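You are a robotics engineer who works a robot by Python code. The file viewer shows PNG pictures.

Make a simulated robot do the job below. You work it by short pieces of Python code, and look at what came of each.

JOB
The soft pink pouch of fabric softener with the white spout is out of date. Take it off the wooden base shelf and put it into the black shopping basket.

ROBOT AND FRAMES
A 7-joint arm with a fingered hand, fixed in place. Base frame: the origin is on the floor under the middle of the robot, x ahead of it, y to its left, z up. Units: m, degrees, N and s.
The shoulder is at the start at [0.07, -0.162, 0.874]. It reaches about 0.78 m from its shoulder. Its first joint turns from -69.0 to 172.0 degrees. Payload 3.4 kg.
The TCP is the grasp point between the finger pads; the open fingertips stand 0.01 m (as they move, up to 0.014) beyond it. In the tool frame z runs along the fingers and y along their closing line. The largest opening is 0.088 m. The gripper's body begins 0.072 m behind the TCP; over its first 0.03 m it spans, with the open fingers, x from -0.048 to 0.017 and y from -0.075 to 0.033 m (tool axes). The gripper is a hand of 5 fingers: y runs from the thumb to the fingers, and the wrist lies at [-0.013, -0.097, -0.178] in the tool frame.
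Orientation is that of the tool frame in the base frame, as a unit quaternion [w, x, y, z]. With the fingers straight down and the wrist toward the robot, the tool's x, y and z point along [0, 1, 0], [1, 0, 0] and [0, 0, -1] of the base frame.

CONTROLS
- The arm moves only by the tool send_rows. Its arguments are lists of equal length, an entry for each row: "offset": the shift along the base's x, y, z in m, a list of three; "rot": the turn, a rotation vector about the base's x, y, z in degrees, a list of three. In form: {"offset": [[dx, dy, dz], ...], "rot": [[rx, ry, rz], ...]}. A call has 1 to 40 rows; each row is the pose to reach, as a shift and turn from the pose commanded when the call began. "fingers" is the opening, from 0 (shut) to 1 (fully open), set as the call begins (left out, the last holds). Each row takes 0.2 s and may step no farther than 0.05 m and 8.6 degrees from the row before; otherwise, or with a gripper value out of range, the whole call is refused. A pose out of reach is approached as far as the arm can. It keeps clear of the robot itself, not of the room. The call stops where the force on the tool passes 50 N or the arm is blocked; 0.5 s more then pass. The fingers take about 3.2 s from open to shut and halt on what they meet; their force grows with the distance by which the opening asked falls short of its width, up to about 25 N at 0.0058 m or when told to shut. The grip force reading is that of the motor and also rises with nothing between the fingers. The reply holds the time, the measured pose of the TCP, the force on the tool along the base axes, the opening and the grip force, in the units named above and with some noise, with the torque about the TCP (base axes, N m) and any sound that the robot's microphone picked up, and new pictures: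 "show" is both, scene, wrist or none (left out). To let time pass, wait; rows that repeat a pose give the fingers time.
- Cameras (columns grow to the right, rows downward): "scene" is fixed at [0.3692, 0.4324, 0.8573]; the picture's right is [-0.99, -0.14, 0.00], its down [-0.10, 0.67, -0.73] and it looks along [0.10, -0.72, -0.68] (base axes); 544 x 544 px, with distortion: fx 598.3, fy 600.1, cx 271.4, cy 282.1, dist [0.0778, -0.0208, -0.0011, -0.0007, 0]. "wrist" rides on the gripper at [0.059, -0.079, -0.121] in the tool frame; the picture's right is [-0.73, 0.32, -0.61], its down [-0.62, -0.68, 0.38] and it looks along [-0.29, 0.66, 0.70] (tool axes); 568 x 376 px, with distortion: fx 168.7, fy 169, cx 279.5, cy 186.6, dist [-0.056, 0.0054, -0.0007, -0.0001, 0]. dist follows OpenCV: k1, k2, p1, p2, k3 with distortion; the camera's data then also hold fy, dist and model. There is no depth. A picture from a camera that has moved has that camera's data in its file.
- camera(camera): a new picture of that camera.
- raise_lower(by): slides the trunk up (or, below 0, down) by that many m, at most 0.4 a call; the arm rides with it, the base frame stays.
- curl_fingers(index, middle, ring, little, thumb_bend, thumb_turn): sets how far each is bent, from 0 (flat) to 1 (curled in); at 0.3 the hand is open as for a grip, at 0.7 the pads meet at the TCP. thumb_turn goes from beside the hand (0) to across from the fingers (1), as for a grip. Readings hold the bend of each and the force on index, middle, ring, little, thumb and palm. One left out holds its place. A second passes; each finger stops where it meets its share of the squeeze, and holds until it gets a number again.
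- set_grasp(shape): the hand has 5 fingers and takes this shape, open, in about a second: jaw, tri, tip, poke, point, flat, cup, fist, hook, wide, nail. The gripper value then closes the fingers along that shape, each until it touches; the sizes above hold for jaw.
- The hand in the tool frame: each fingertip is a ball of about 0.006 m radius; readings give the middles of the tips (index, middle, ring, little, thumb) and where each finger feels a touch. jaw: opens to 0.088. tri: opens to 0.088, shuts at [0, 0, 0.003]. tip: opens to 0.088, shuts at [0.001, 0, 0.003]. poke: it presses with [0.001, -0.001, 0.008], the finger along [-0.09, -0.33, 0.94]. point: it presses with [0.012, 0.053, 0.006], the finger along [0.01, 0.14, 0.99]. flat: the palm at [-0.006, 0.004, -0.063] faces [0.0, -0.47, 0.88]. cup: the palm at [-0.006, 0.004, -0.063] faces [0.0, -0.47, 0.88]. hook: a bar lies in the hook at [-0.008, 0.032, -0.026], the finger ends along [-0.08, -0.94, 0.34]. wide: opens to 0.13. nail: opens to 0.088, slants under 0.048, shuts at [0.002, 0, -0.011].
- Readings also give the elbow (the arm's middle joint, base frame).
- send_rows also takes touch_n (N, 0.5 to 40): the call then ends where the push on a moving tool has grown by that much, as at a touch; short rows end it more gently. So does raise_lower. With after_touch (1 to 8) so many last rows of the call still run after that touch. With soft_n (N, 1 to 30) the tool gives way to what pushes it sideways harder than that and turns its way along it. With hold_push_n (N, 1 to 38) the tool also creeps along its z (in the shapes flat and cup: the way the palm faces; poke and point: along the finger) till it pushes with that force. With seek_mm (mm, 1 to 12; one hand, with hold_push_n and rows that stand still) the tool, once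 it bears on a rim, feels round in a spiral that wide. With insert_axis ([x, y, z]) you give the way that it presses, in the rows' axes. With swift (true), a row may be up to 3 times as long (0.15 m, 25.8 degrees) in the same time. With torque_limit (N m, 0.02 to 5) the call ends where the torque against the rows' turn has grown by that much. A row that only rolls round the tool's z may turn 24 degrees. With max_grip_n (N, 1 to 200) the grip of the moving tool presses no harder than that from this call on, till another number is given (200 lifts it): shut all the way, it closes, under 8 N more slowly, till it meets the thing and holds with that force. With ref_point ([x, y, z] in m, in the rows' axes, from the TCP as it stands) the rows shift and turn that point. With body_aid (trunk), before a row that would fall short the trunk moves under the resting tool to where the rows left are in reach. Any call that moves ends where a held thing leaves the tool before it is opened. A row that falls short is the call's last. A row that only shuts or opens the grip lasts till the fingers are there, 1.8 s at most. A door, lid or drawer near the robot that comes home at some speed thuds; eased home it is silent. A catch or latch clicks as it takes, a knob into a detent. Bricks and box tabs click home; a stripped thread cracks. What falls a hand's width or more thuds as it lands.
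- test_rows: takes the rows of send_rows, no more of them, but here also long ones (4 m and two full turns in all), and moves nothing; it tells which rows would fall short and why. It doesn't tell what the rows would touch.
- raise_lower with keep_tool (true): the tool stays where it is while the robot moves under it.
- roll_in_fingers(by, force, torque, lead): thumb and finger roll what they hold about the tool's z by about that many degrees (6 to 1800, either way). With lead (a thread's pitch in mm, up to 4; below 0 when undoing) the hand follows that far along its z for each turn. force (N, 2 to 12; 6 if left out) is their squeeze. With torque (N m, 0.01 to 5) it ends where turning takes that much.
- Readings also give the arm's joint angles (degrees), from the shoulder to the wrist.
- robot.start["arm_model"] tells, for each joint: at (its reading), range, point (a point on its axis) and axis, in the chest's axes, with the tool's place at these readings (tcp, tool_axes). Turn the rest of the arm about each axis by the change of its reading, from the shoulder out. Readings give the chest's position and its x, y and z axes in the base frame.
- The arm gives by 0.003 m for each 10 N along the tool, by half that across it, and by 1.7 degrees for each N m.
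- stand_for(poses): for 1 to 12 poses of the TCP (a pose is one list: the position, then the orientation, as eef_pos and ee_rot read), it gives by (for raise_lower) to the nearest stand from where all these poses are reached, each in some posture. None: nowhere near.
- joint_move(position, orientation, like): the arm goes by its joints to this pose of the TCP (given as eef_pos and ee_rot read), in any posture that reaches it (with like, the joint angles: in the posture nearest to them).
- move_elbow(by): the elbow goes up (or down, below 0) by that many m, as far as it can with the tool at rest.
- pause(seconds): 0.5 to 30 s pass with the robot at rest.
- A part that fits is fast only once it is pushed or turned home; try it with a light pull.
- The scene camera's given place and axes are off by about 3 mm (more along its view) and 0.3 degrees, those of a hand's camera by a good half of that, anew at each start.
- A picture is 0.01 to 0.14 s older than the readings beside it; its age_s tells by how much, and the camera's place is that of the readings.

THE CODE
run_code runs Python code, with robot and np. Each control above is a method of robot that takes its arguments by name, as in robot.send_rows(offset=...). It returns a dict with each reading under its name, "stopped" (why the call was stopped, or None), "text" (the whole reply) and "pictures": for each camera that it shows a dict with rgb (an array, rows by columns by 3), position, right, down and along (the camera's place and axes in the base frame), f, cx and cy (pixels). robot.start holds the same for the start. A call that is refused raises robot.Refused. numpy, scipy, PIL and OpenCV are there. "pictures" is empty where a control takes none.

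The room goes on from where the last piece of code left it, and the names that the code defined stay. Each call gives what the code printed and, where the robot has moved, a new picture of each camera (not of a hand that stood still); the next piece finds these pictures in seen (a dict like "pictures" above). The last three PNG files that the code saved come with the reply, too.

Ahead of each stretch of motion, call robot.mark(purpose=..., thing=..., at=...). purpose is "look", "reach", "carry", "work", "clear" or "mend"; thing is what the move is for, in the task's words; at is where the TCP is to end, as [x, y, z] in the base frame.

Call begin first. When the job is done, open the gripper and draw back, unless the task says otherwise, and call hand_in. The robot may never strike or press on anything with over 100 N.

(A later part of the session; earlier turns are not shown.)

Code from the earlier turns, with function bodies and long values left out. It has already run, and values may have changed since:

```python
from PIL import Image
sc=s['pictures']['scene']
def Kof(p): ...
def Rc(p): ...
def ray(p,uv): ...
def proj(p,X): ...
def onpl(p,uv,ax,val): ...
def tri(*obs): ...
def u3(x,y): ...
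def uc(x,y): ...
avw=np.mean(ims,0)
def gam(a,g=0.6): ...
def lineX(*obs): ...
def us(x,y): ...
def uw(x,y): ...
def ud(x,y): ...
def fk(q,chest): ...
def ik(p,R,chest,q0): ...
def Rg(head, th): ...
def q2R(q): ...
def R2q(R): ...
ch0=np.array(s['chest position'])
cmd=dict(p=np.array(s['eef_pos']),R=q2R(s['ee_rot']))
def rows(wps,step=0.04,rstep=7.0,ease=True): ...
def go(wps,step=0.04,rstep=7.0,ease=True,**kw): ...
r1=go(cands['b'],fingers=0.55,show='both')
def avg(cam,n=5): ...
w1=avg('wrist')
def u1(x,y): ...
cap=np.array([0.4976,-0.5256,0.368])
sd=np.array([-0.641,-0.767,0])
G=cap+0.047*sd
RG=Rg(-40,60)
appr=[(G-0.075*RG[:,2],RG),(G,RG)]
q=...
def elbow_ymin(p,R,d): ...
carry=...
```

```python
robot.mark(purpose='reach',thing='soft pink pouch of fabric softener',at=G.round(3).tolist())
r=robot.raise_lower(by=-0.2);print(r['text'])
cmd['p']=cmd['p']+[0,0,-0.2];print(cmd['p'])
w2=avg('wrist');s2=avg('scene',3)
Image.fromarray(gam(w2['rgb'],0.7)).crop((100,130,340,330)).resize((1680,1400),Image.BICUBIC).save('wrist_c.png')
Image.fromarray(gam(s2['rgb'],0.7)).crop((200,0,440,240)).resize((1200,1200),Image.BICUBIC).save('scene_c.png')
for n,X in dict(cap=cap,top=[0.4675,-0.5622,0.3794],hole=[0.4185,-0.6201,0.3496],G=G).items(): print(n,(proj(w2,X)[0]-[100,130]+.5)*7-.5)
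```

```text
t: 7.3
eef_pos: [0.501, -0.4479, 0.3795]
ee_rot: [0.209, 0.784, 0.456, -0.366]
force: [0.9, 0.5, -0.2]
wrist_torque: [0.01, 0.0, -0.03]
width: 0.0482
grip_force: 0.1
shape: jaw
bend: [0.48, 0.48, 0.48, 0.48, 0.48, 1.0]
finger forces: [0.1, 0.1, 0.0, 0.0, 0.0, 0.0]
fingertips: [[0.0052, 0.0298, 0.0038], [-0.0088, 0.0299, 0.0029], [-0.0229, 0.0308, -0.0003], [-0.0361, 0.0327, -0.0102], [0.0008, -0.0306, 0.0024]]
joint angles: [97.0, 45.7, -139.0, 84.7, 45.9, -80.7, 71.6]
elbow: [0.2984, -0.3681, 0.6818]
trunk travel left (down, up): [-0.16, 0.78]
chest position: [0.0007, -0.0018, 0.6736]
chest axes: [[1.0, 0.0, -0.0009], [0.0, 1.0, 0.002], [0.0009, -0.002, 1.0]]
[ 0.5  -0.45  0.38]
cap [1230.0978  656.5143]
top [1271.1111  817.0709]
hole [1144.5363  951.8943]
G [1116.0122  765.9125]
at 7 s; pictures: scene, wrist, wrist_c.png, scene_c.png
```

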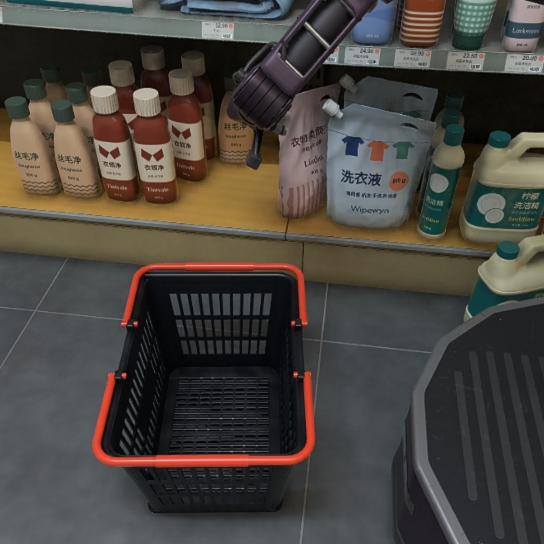

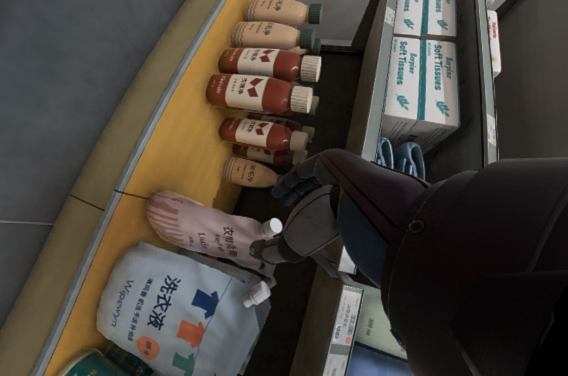

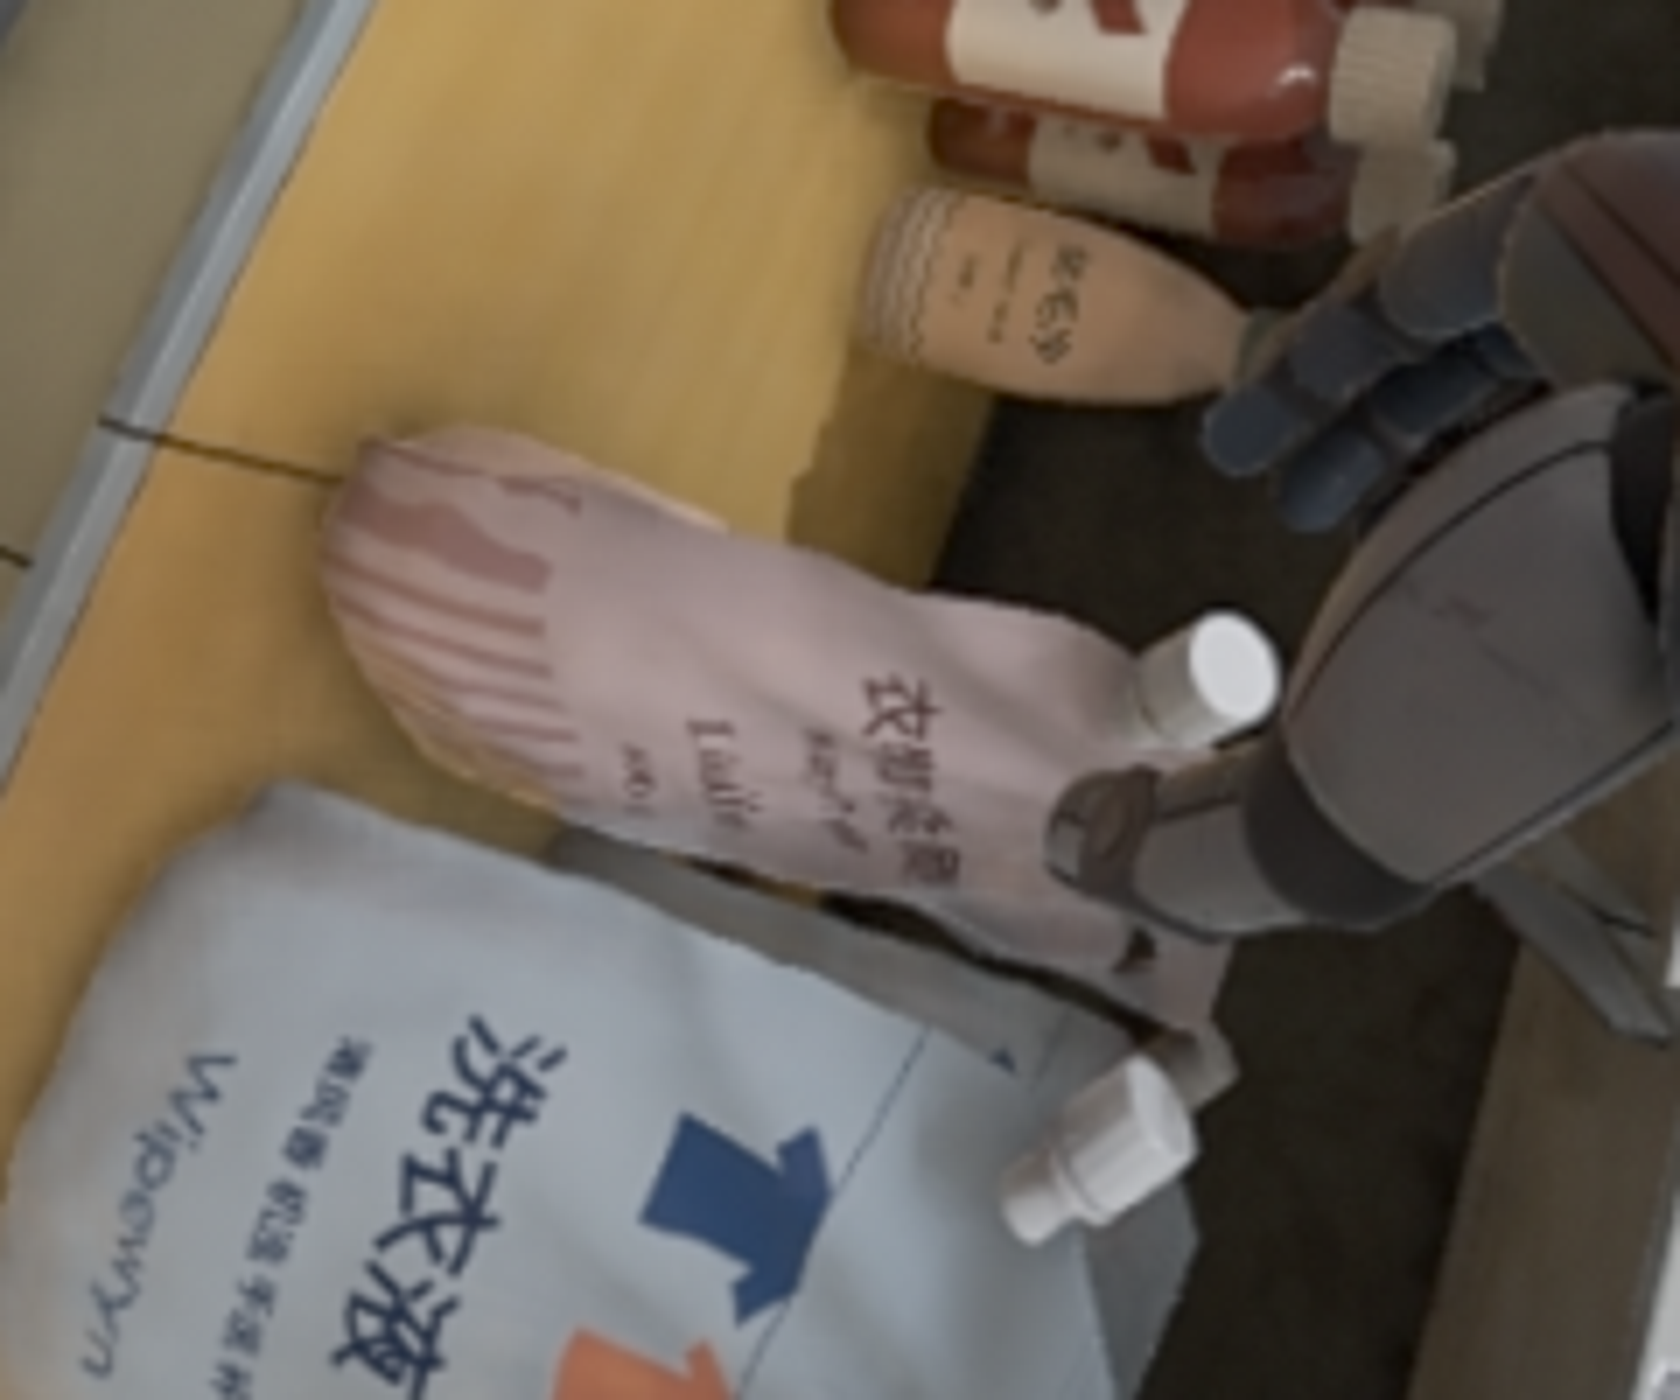

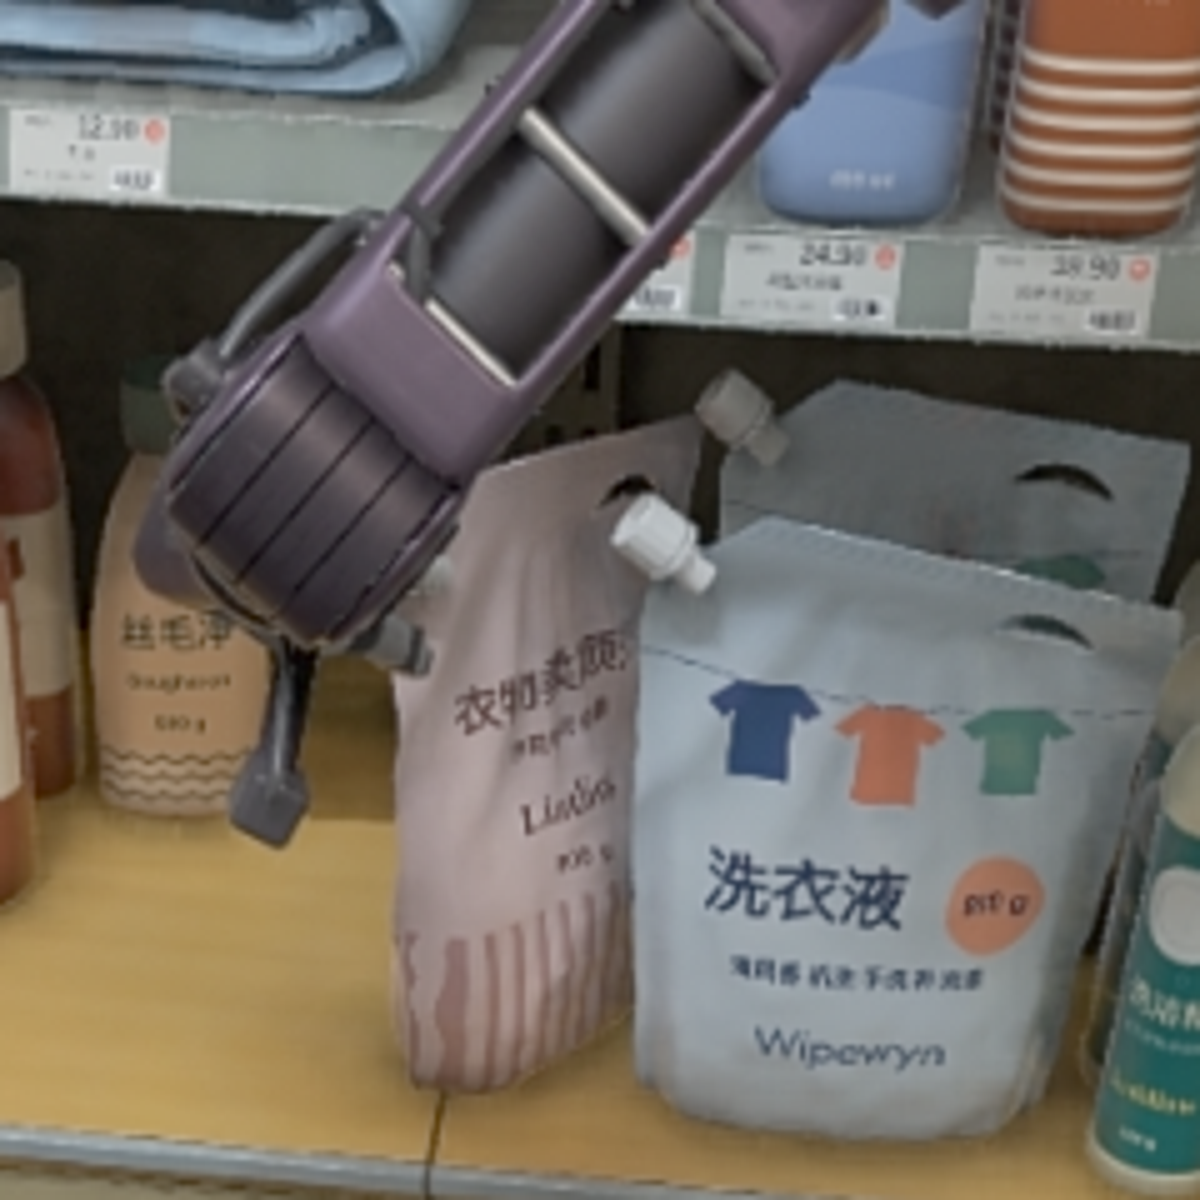

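```python
def u2(x,y): return (100+(x+.5)/7-.5,130+(y+.5)/7-.5)
cap,e=tri((sc,us(212,550)),(w1,u1(941,403)),(w2,u2(1234,668)));print(cap,e, tri((w1,u1(941,403)),(w2,u2(1234,668))))
hole,e=tri((sc,us(608,457)),(w1,u1(1085,838)),(w2,u2(1140,952)));print(hole,e)
d=hole-cap;d[2]=0;d/=np.linalg.norm(d);print(d)
cmd['p']=np.array([0.5008,-0.4479,0.3795])
G=cap+0.047*d;G[2]=0.343;print(G)
appr=[(G-0.095*RG[:,2]+[0,0,-0.008],Rg(-36,56)),(G-0.055*RG[:,2],RG),(G,RG)]
t=robot.test_rows(**rows(appr,0.016,4))['text'];print(t)
if t.startswith('every'):
    robot.mark(purpose='reach',thing='soft pink pouch of fabric softener',at=G.round(3).tolist())
    r=go(appr,0.016,4)
    w3=avg('wrist',3);s3=avg('scene',3)
    Image.fromarray(gam(w3['rgb'],0.6)).crop((120,110,360,310)).resize((1440,1200),Image.BICUBIC).save('wrist_c.png')
    Image.fromarray(gam(s3['rgb'],0.7)).crop((200,0,440,240)).resize((1200,1200),Image.BICUBIC).save('scene_c.png')
```

```text
[ 0.4969 -0.5237  0.3695] [0.0022, 0.0012, 0.0011] (array([ 0.4959, -0.5249,  0.3695]), [0.0002, 0.0002])
[ 0.4182 -0.6213  0.3486] [0.0017, 0.0017, 0.0006]
[-0.6274 -0.7787  0.    ]
[ 0.4674 -0.5603  0.343 ]
every row is in reach
fingertips at the last pose, as now bent (base frame): [[0.49, -0.58, 0.338], [0.486, -0.586, 0.351], [0.483, -0.59, 0.364], [0.486, -0.589, 0.38], [0.442, -0.543, 0.343]]
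t: 10.1
eef_pos: [0.4671, -0.5607, 0.343]
ee_rot: [0.211, 0.784, 0.367, -0.454]
force: [0.1, -0.1, 0.0]
wrist_torque: [0.0, 0.0, -0.03]
width: 0.0482
grip_force: 0.0
shape: jaw
bend: [0.48, 0.48, 0.48, 0.48, 0.48, 1.0]
finger forces: [0.0, 0.1, 0.1, 0.1, 0.0, 0.0]
fingertips: [[0.0052, 0.0298, 0.0038], [-0.0088, 0.0299, 0.0029], [-0.0229, 0.0308, -0.0003], [-0.0361, 0.0327, -0.0102], [0.0008, -0.0306, 0.0024]]
joint angles: [80.7, 46.7, -132.5, 58.3, 43.9, -75.7, 61.5]
elbow: [0.2909, -0.3713, 0.6216]
joints allow a turn about the tool's z of: [20.0, -70.0]
trunk travel left (down, up): [-0.16, 0.78]
chest position: [0.0001, -0.0021, 0.6729]
chest axes: [[1.0, 0.0, -0.0008], [0.0, 1.0, 0.0022], [0.0008, -0.0022, 1.0]]
at 10 s; pictures: scene, wrist, wrist_c.png, scene_c.png
```

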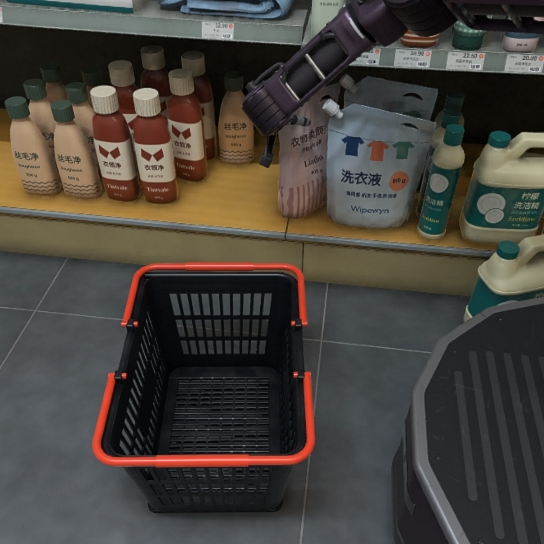

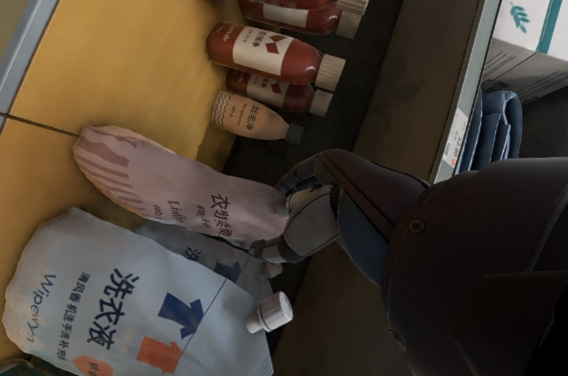

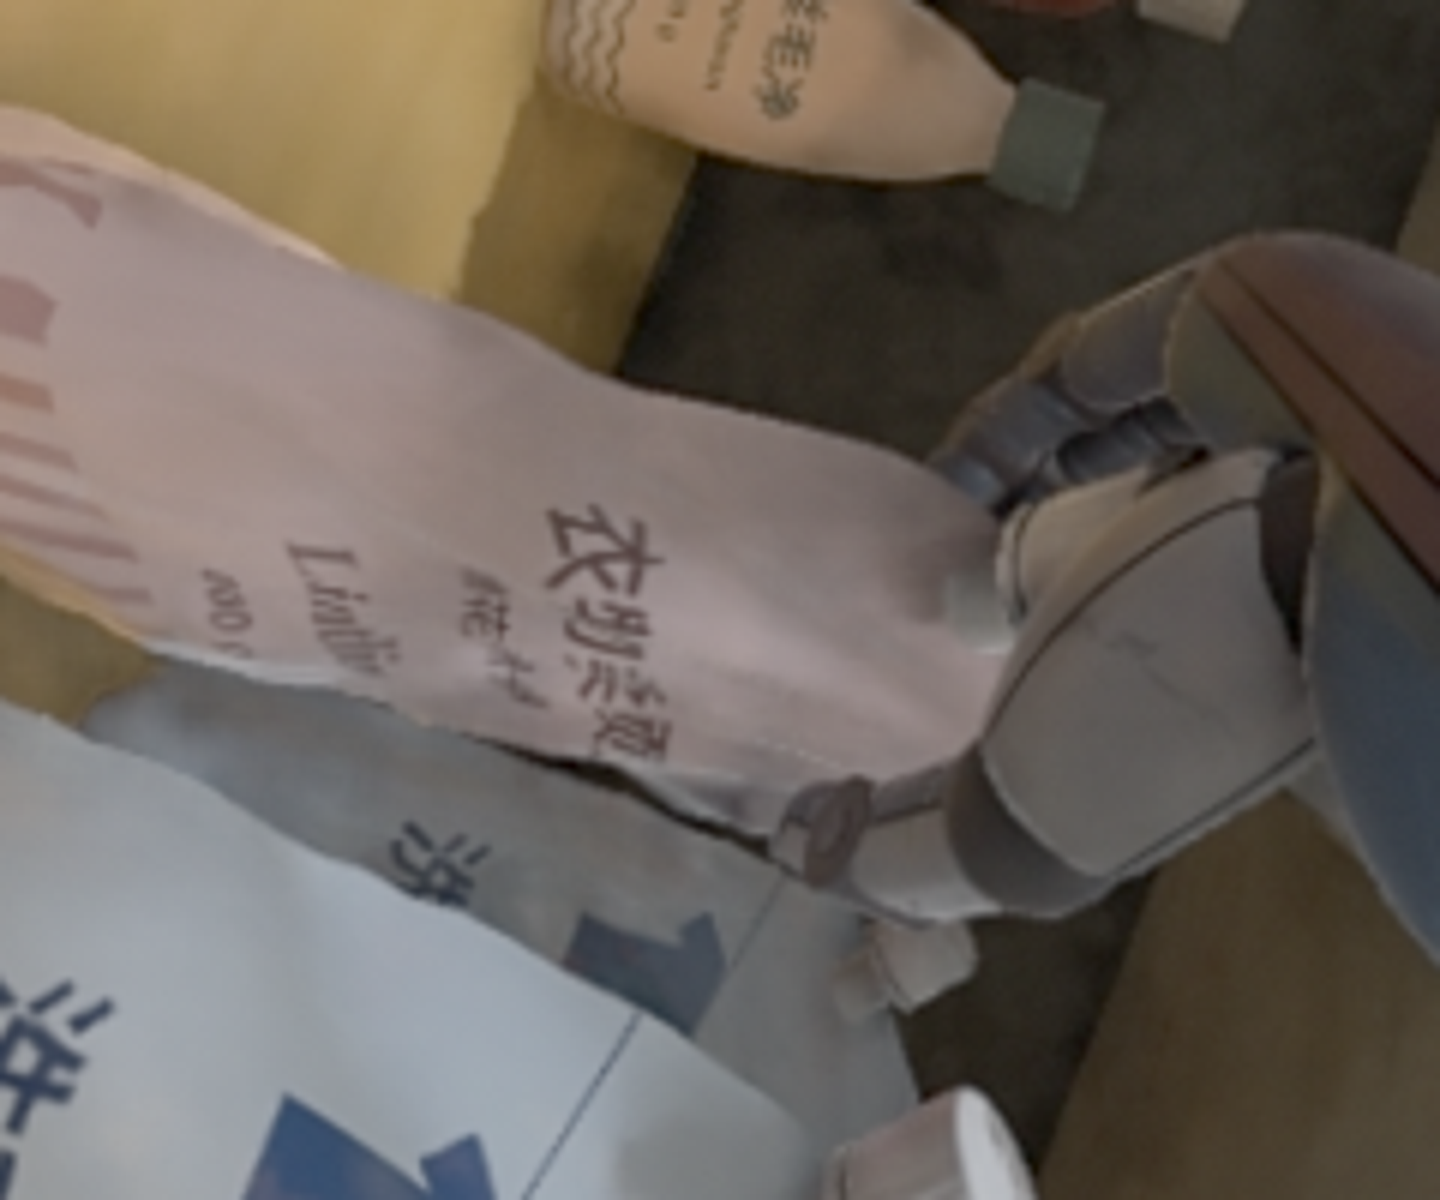

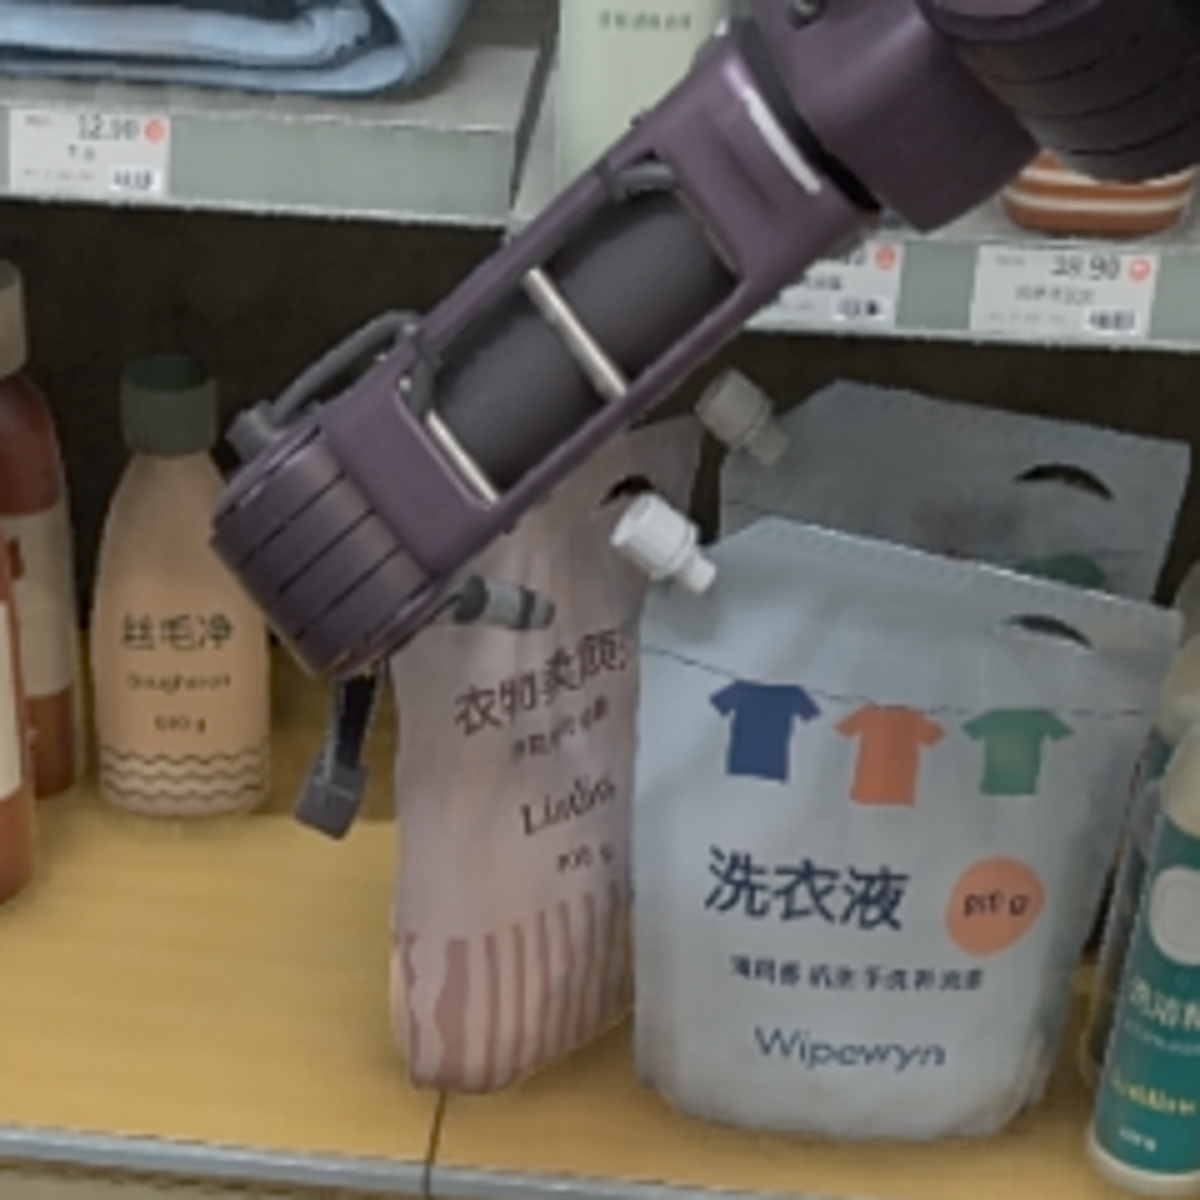

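```python
def look():
    w=avg('wrist',2);c=avg('scene',2)
    Image.fromarray(gam(w['rgb'],0.6)).crop((20,60,380,340)).resize((1440,1120),Image.BICUBIC).save('wrist_c.png')
    Image.fromarray(gam(c['rgb'],0.7)).resize((1360,1360),Image.BICUBIC).save('scene_c.png')
    return w,c
r=robot.send_rows(offset=[[0,0,0]],rot=[[0,0,0]],fingers=0);print(r['text'])
w4,s4=look()
```

```text
t: 13.6
eef_pos: [0.4669, -0.5606, 0.3431]
ee_rot: [0.211, 0.784, 0.367, -0.454]
force: [-0.2, -0.3, -2.9]
mean force: [0.14, 0.03, -0.26]
wrist_torque: [-0.06, 0.01, -0.11]
width: 0.0001
grip_force: 24.7
shape: jaw
bend: [0.6, 0.68, 0.72, 0.72, 0.77, 1.0]
finger forces: [0.0, 0.0, 0.0, 0.0, 0.0, 0.0]
fingertips: [[0.0092, 0.011, 0.0059], [-0.0106, 0.0017, 0.0057], [-0.0232, -0.0022, -0.0003], [-0.0347, 0.0001, -0.0101], [-0.0015, 0.0032, -0.0009]]
joint angles: [80.9, 46.9, -132.5, 58.8, 43.7, -75.9, 61.6]
elbow: [0.2898, -0.3745, 0.6207]
joints allow a turn about the tool's z of: [20.0, -70.0]
trunk travel left (down, up): [-0.16, 0.78]
chest position: [0.0004, -0.0025, 0.6728]
chest axes: [[1.0, 0.0, -0.0014], [0.0, 1.0, 0.0029], [0.0014, -0.0029, 1.0]]
at 15 s; pictures: scene, wrist, wrist_c.png, scene_c.png
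```

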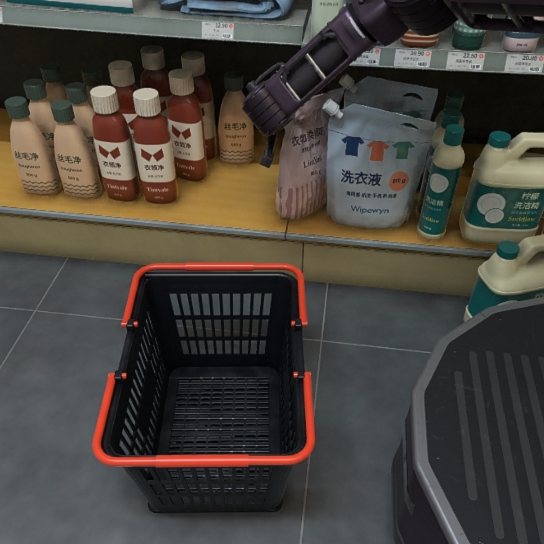

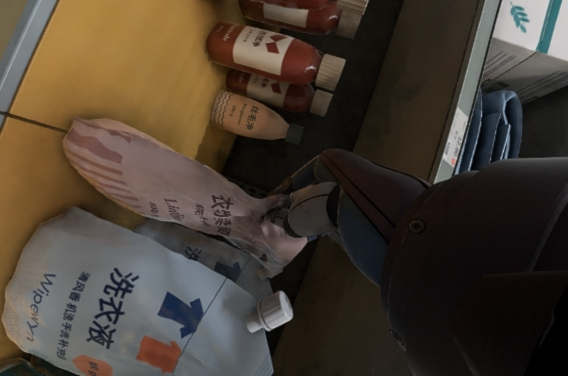

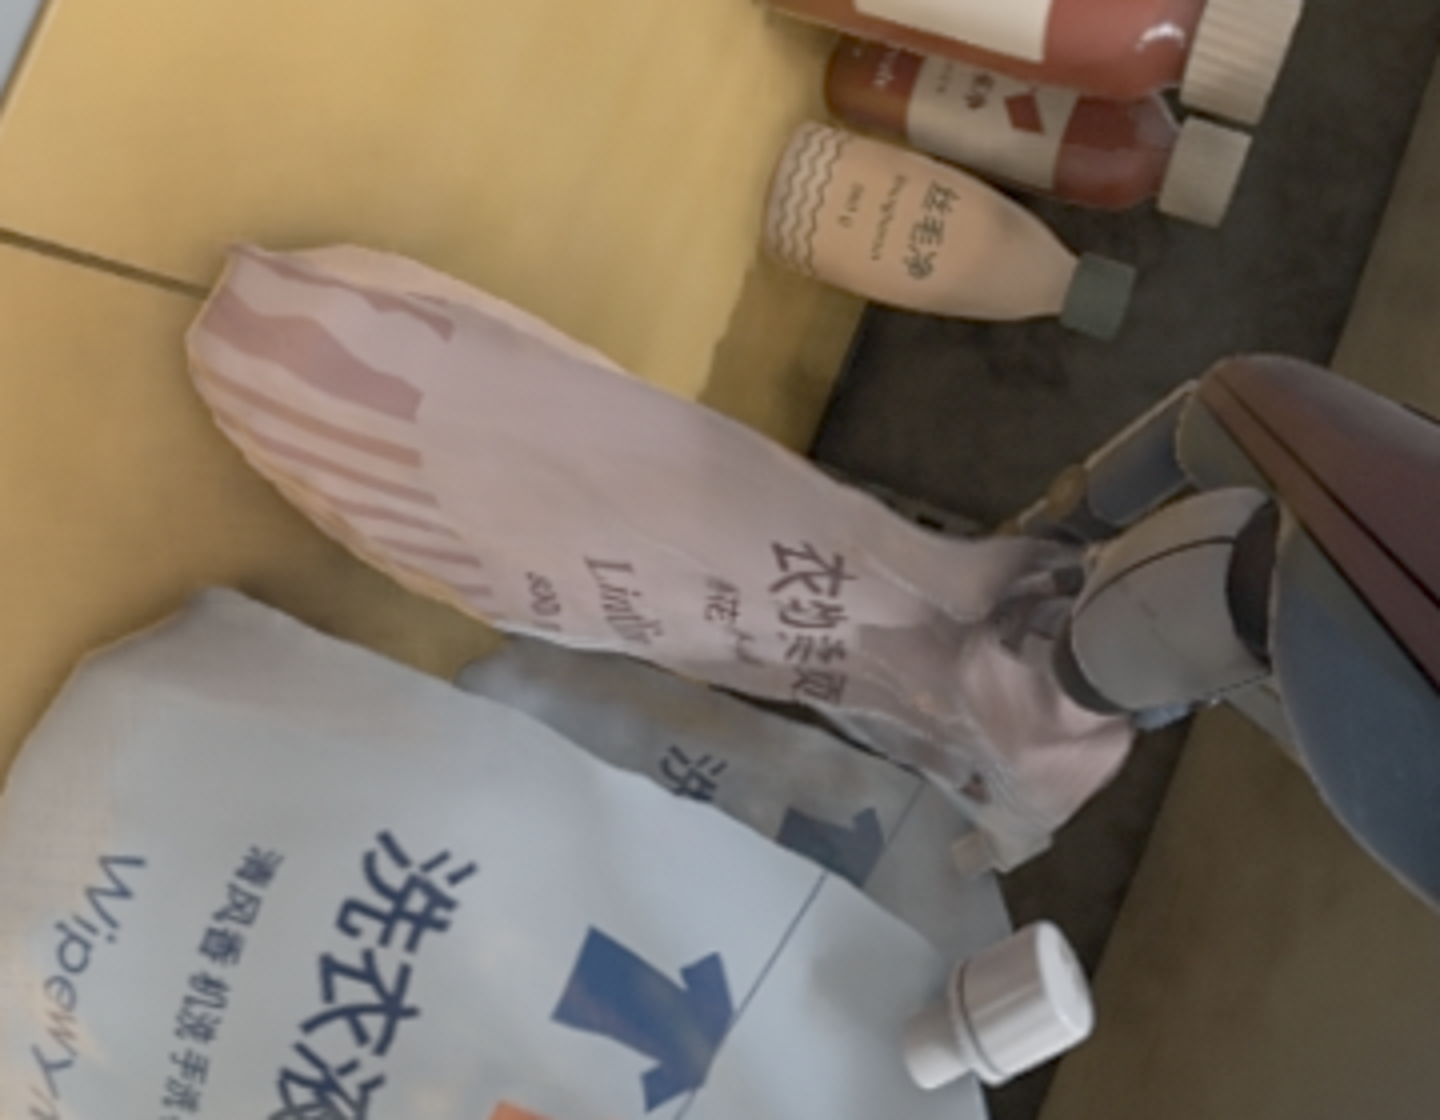

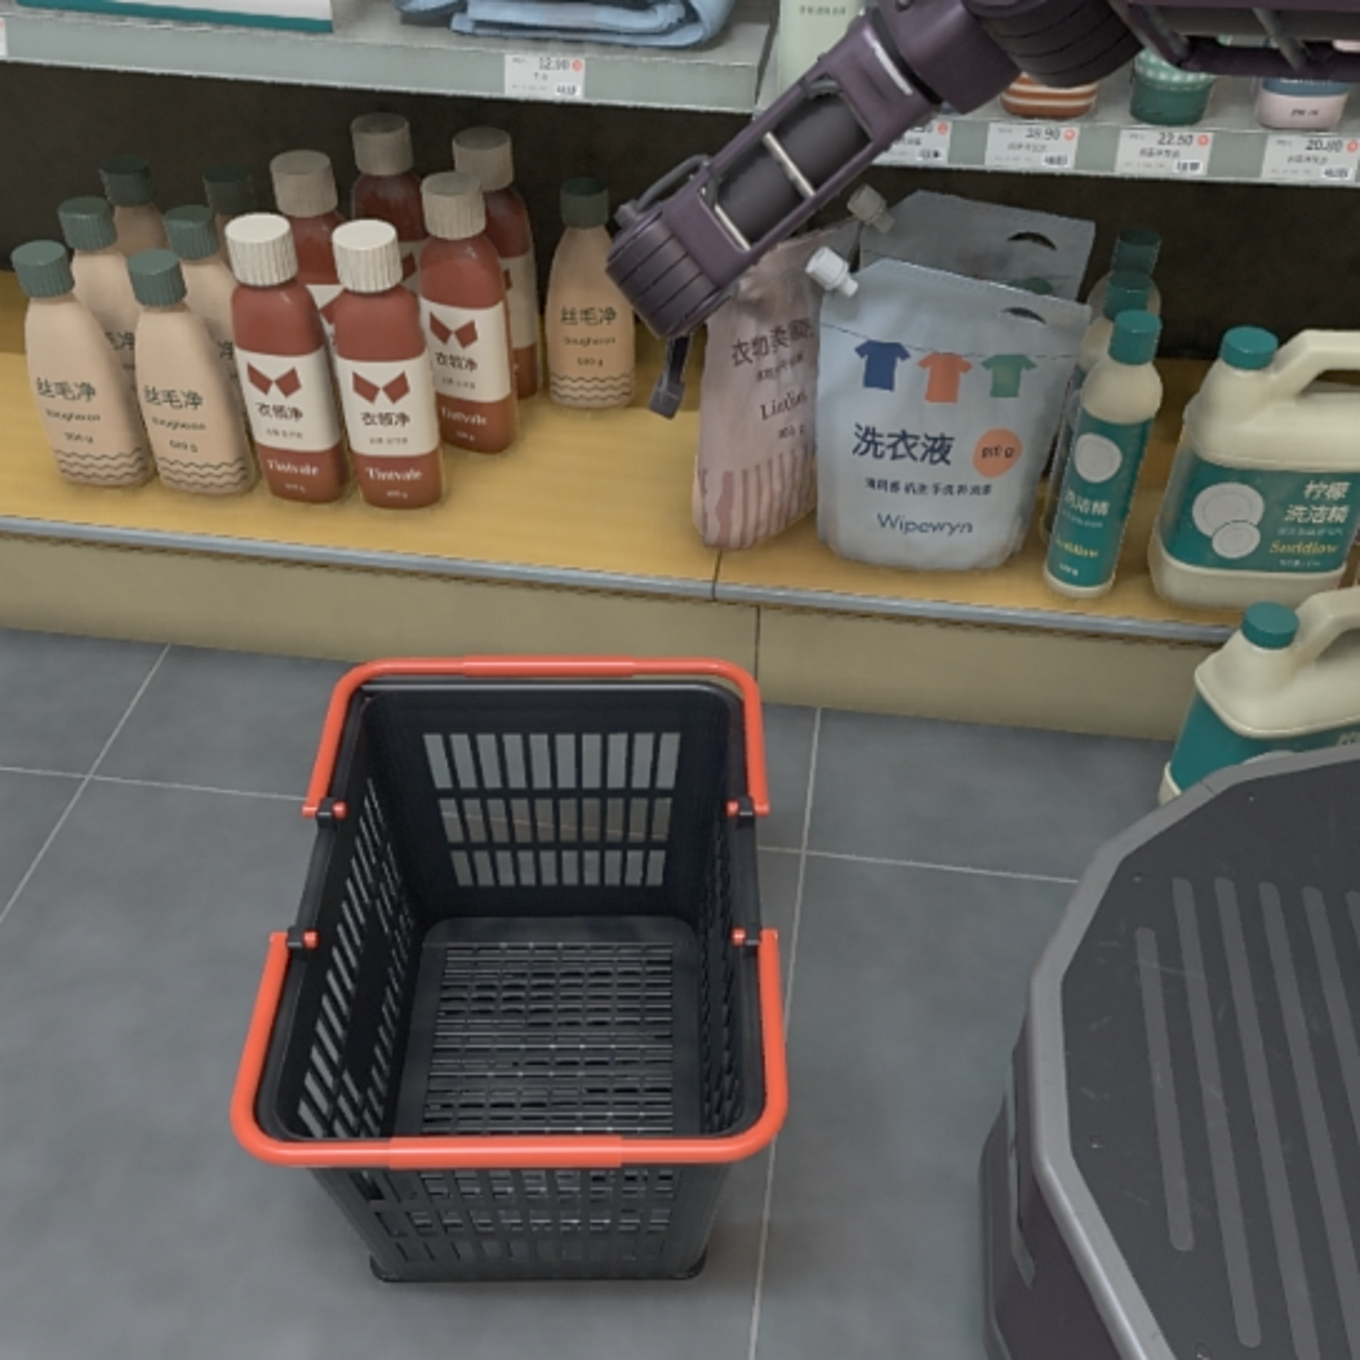

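```python
def show(r):
    w=r['pictures']['wrist'];c=r['pictures']['scene']
    Image.fromarray(gam(w['rgb'],0.6)).crop((0,60,360,340)).resize((1440,1120),Image.BICUBIC).save('wrist_c.png',compress_level=1)
    Image.fromarray(gam(c['rgb'],0.7)).resize((1360,1360),Image.BICUBIC).save('scene_c.png',compress_level=1)
    return w,c
robot.mark(purpose='carry',thing='soft pink pouch of fabric softener',at=[0.53,-0.11,0.235])
r=go([(G+[0,0,0.024]-0.006*d,RG)],0.006,4,show='both')
w5,s5=show(r)
```

```text
t: 16.8
eef_pos: [0.4708, -0.5576, 0.3671]
ee_rot: [0.21, 0.783, 0.369, -0.454]
force: [-0.8, -0.5, -6.2]
wrist_torque: [0.03, 0.01, -0.02]
width: 0.0001
grip_force: 25.0
shape: jaw
bend: [0.55, 0.74, 0.72, 0.72, 0.73, 1.0]
finger forces: [0.1, 0.0, 0.0, 0.0, 0.0, 0.0]
fingertips: [[0.0109, 0.0151, 0.0057], [-0.0088, -0.007, 0.0001], [-0.0232, -0.0022, -0.0003], [-0.0347, 0.0001, -0.0101], [0.0035, 0.0036, 0.0]]
joint angles: [84.9, 48.8, -132.0, 63.0, 43.2, -78.9, 59.9]
elbow: [0.2867, -0.3798, 0.6354]
joints allow a turn about the tool's z of: [10.0, -70.0]
trunk travel left (down, up): [-0.16, 0.78]
chest position: [0.0005, -0.0026, 0.6729]
chest axes: [[1.0, 0.0, -0.0015], [0.0, 1.0, 0.003], [0.0015, -0.003, 1.0]]
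at 17 s; pictures: scene, wrist, wrist_c.png, scene_c.png
```

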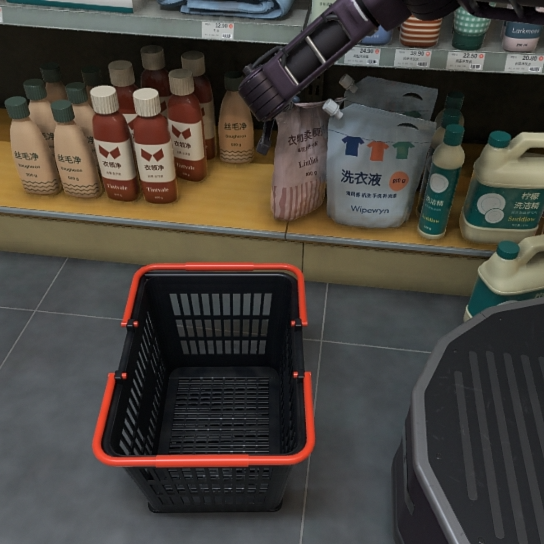

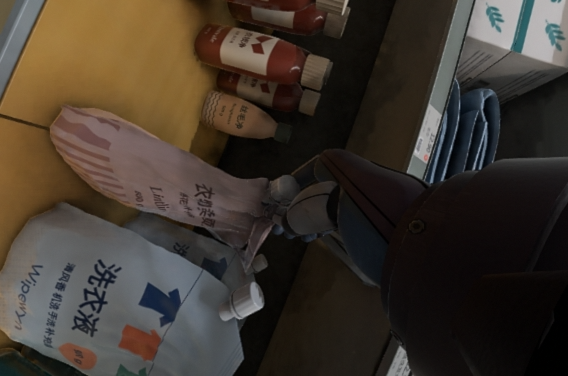

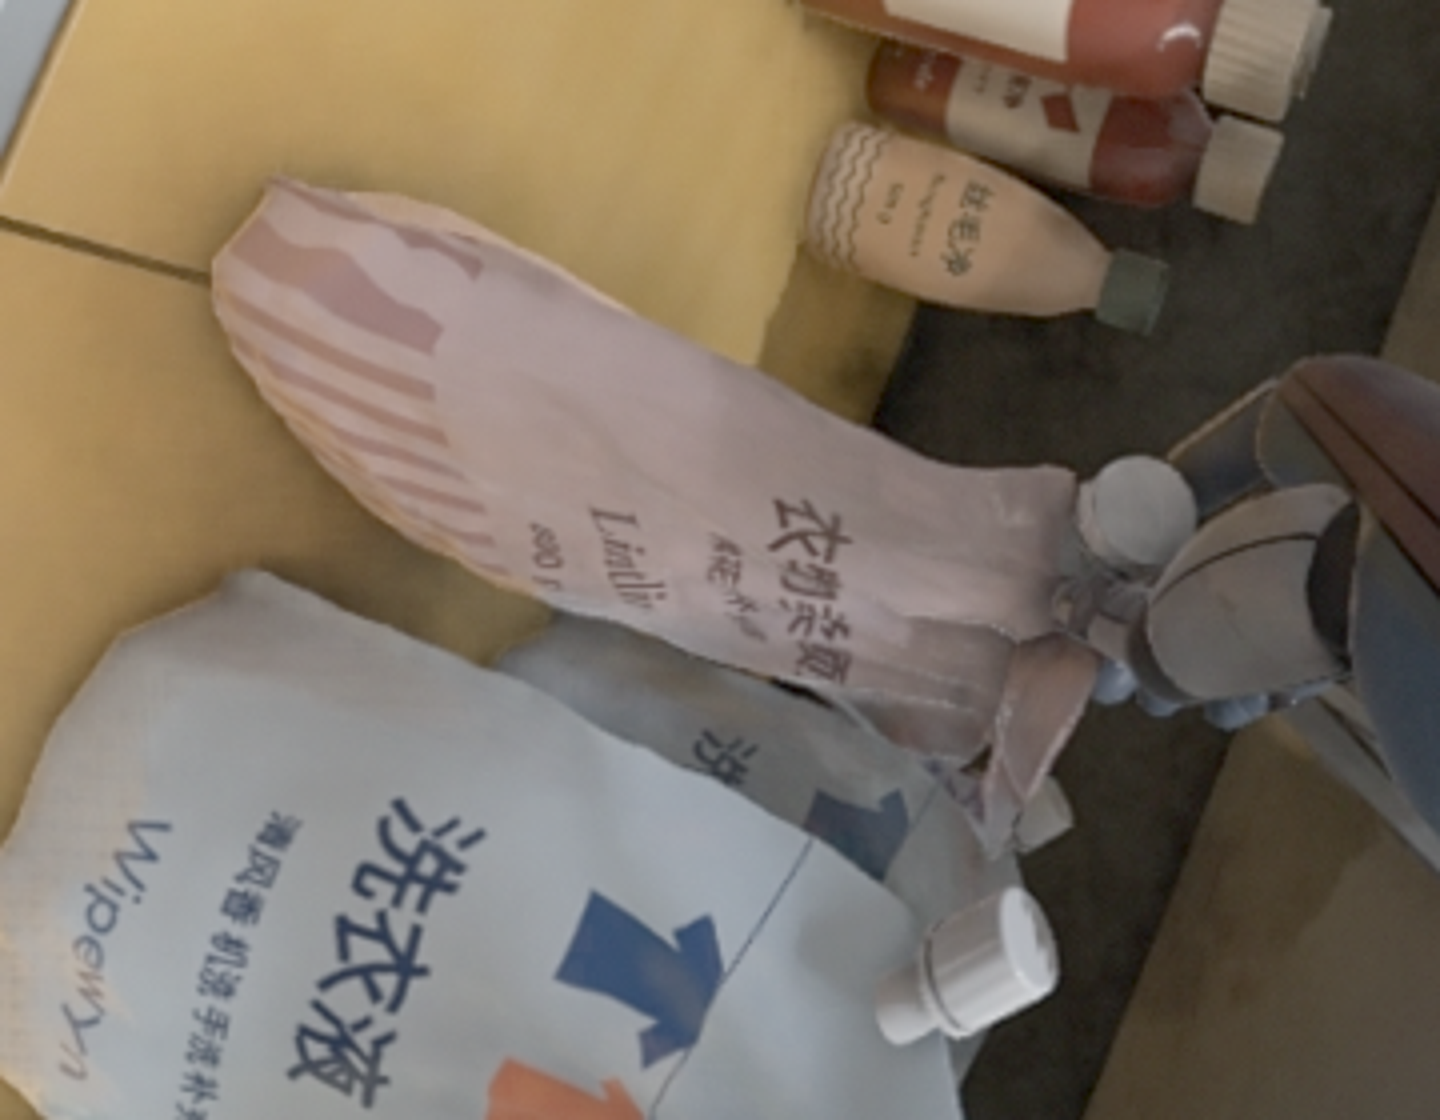

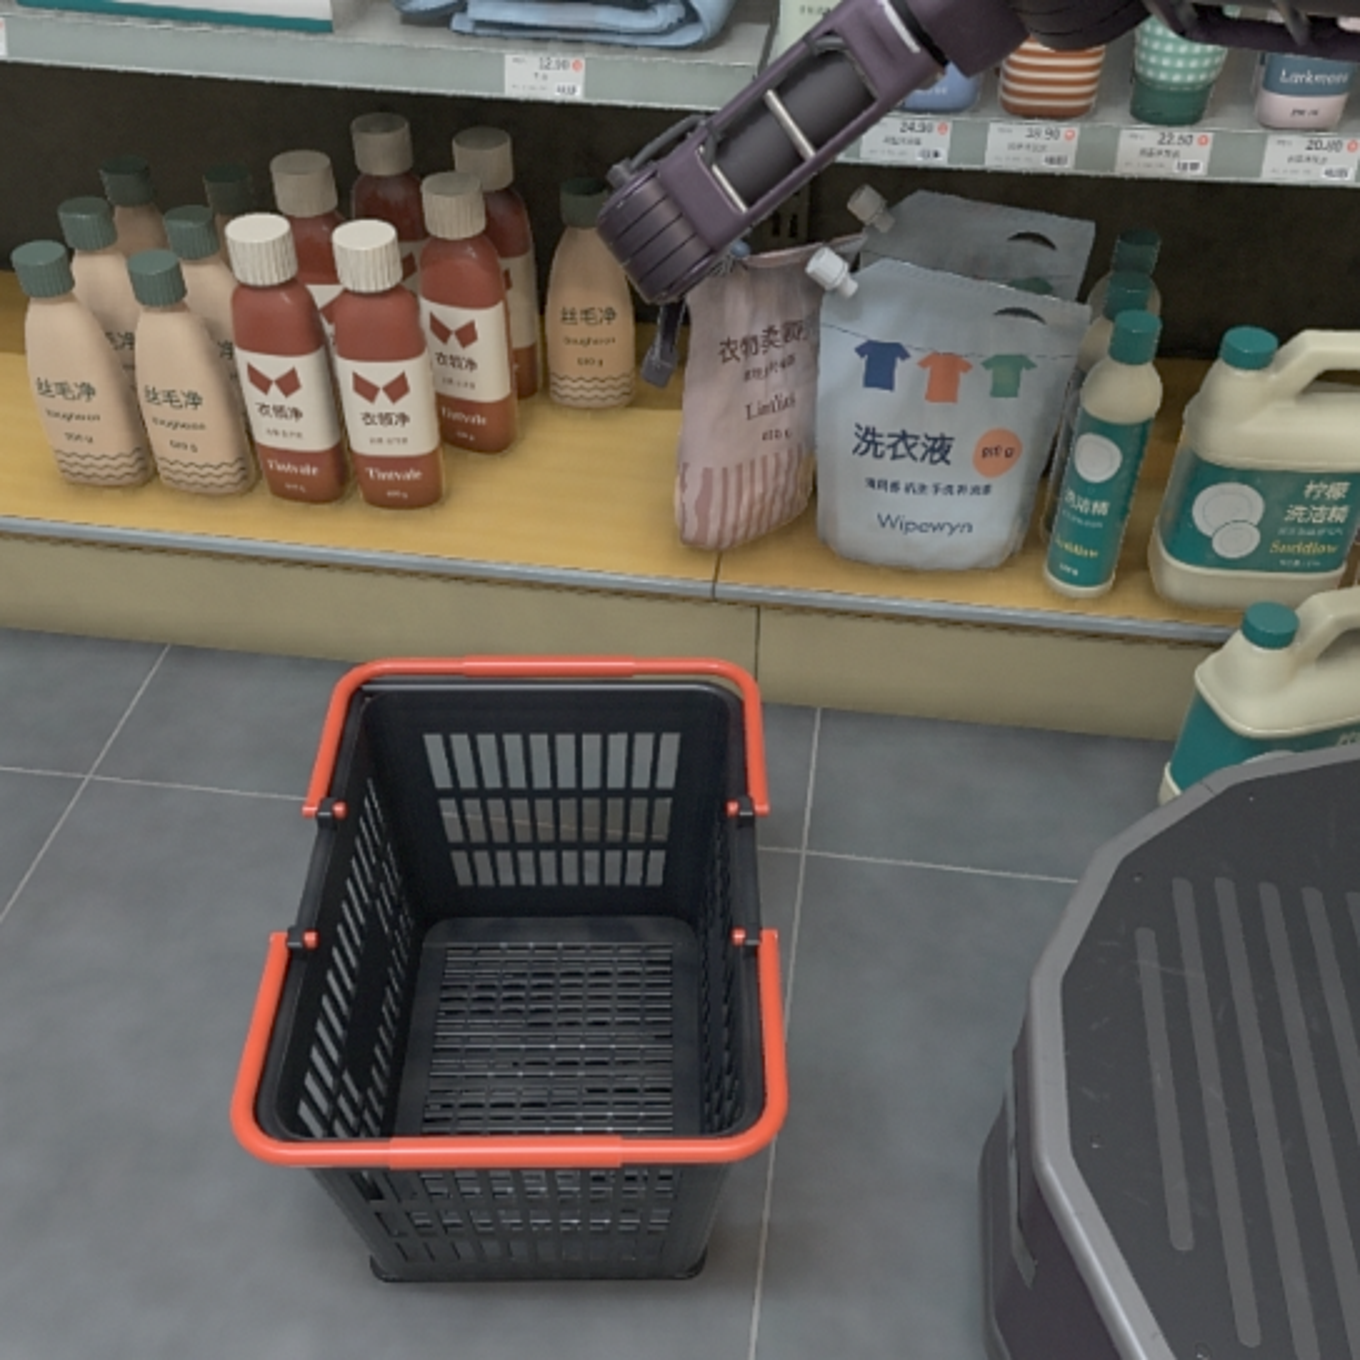

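```python
r=robot.camera(camera='wrist');print(r['text']);w6=r['pictures']['wrist']
im=np.hstack([np.array(Image.fromarray(gam(w['rgb'],0.55)).crop((230,150,350,290)).resize((600,700),Image.BICUBIC)) for w in (w4,w5,w6)])
Image.fromarray(im).save('cmp.png')
Image.fromarray(gam(w6['rgb'],0.55)).crop((220,150,360,290)).resize((1260,1260),Image.BICUBIC).save('wrist_c.png')
```

```text
taken
at 21 s; pictures: cmp.png, wrist_c.png
```

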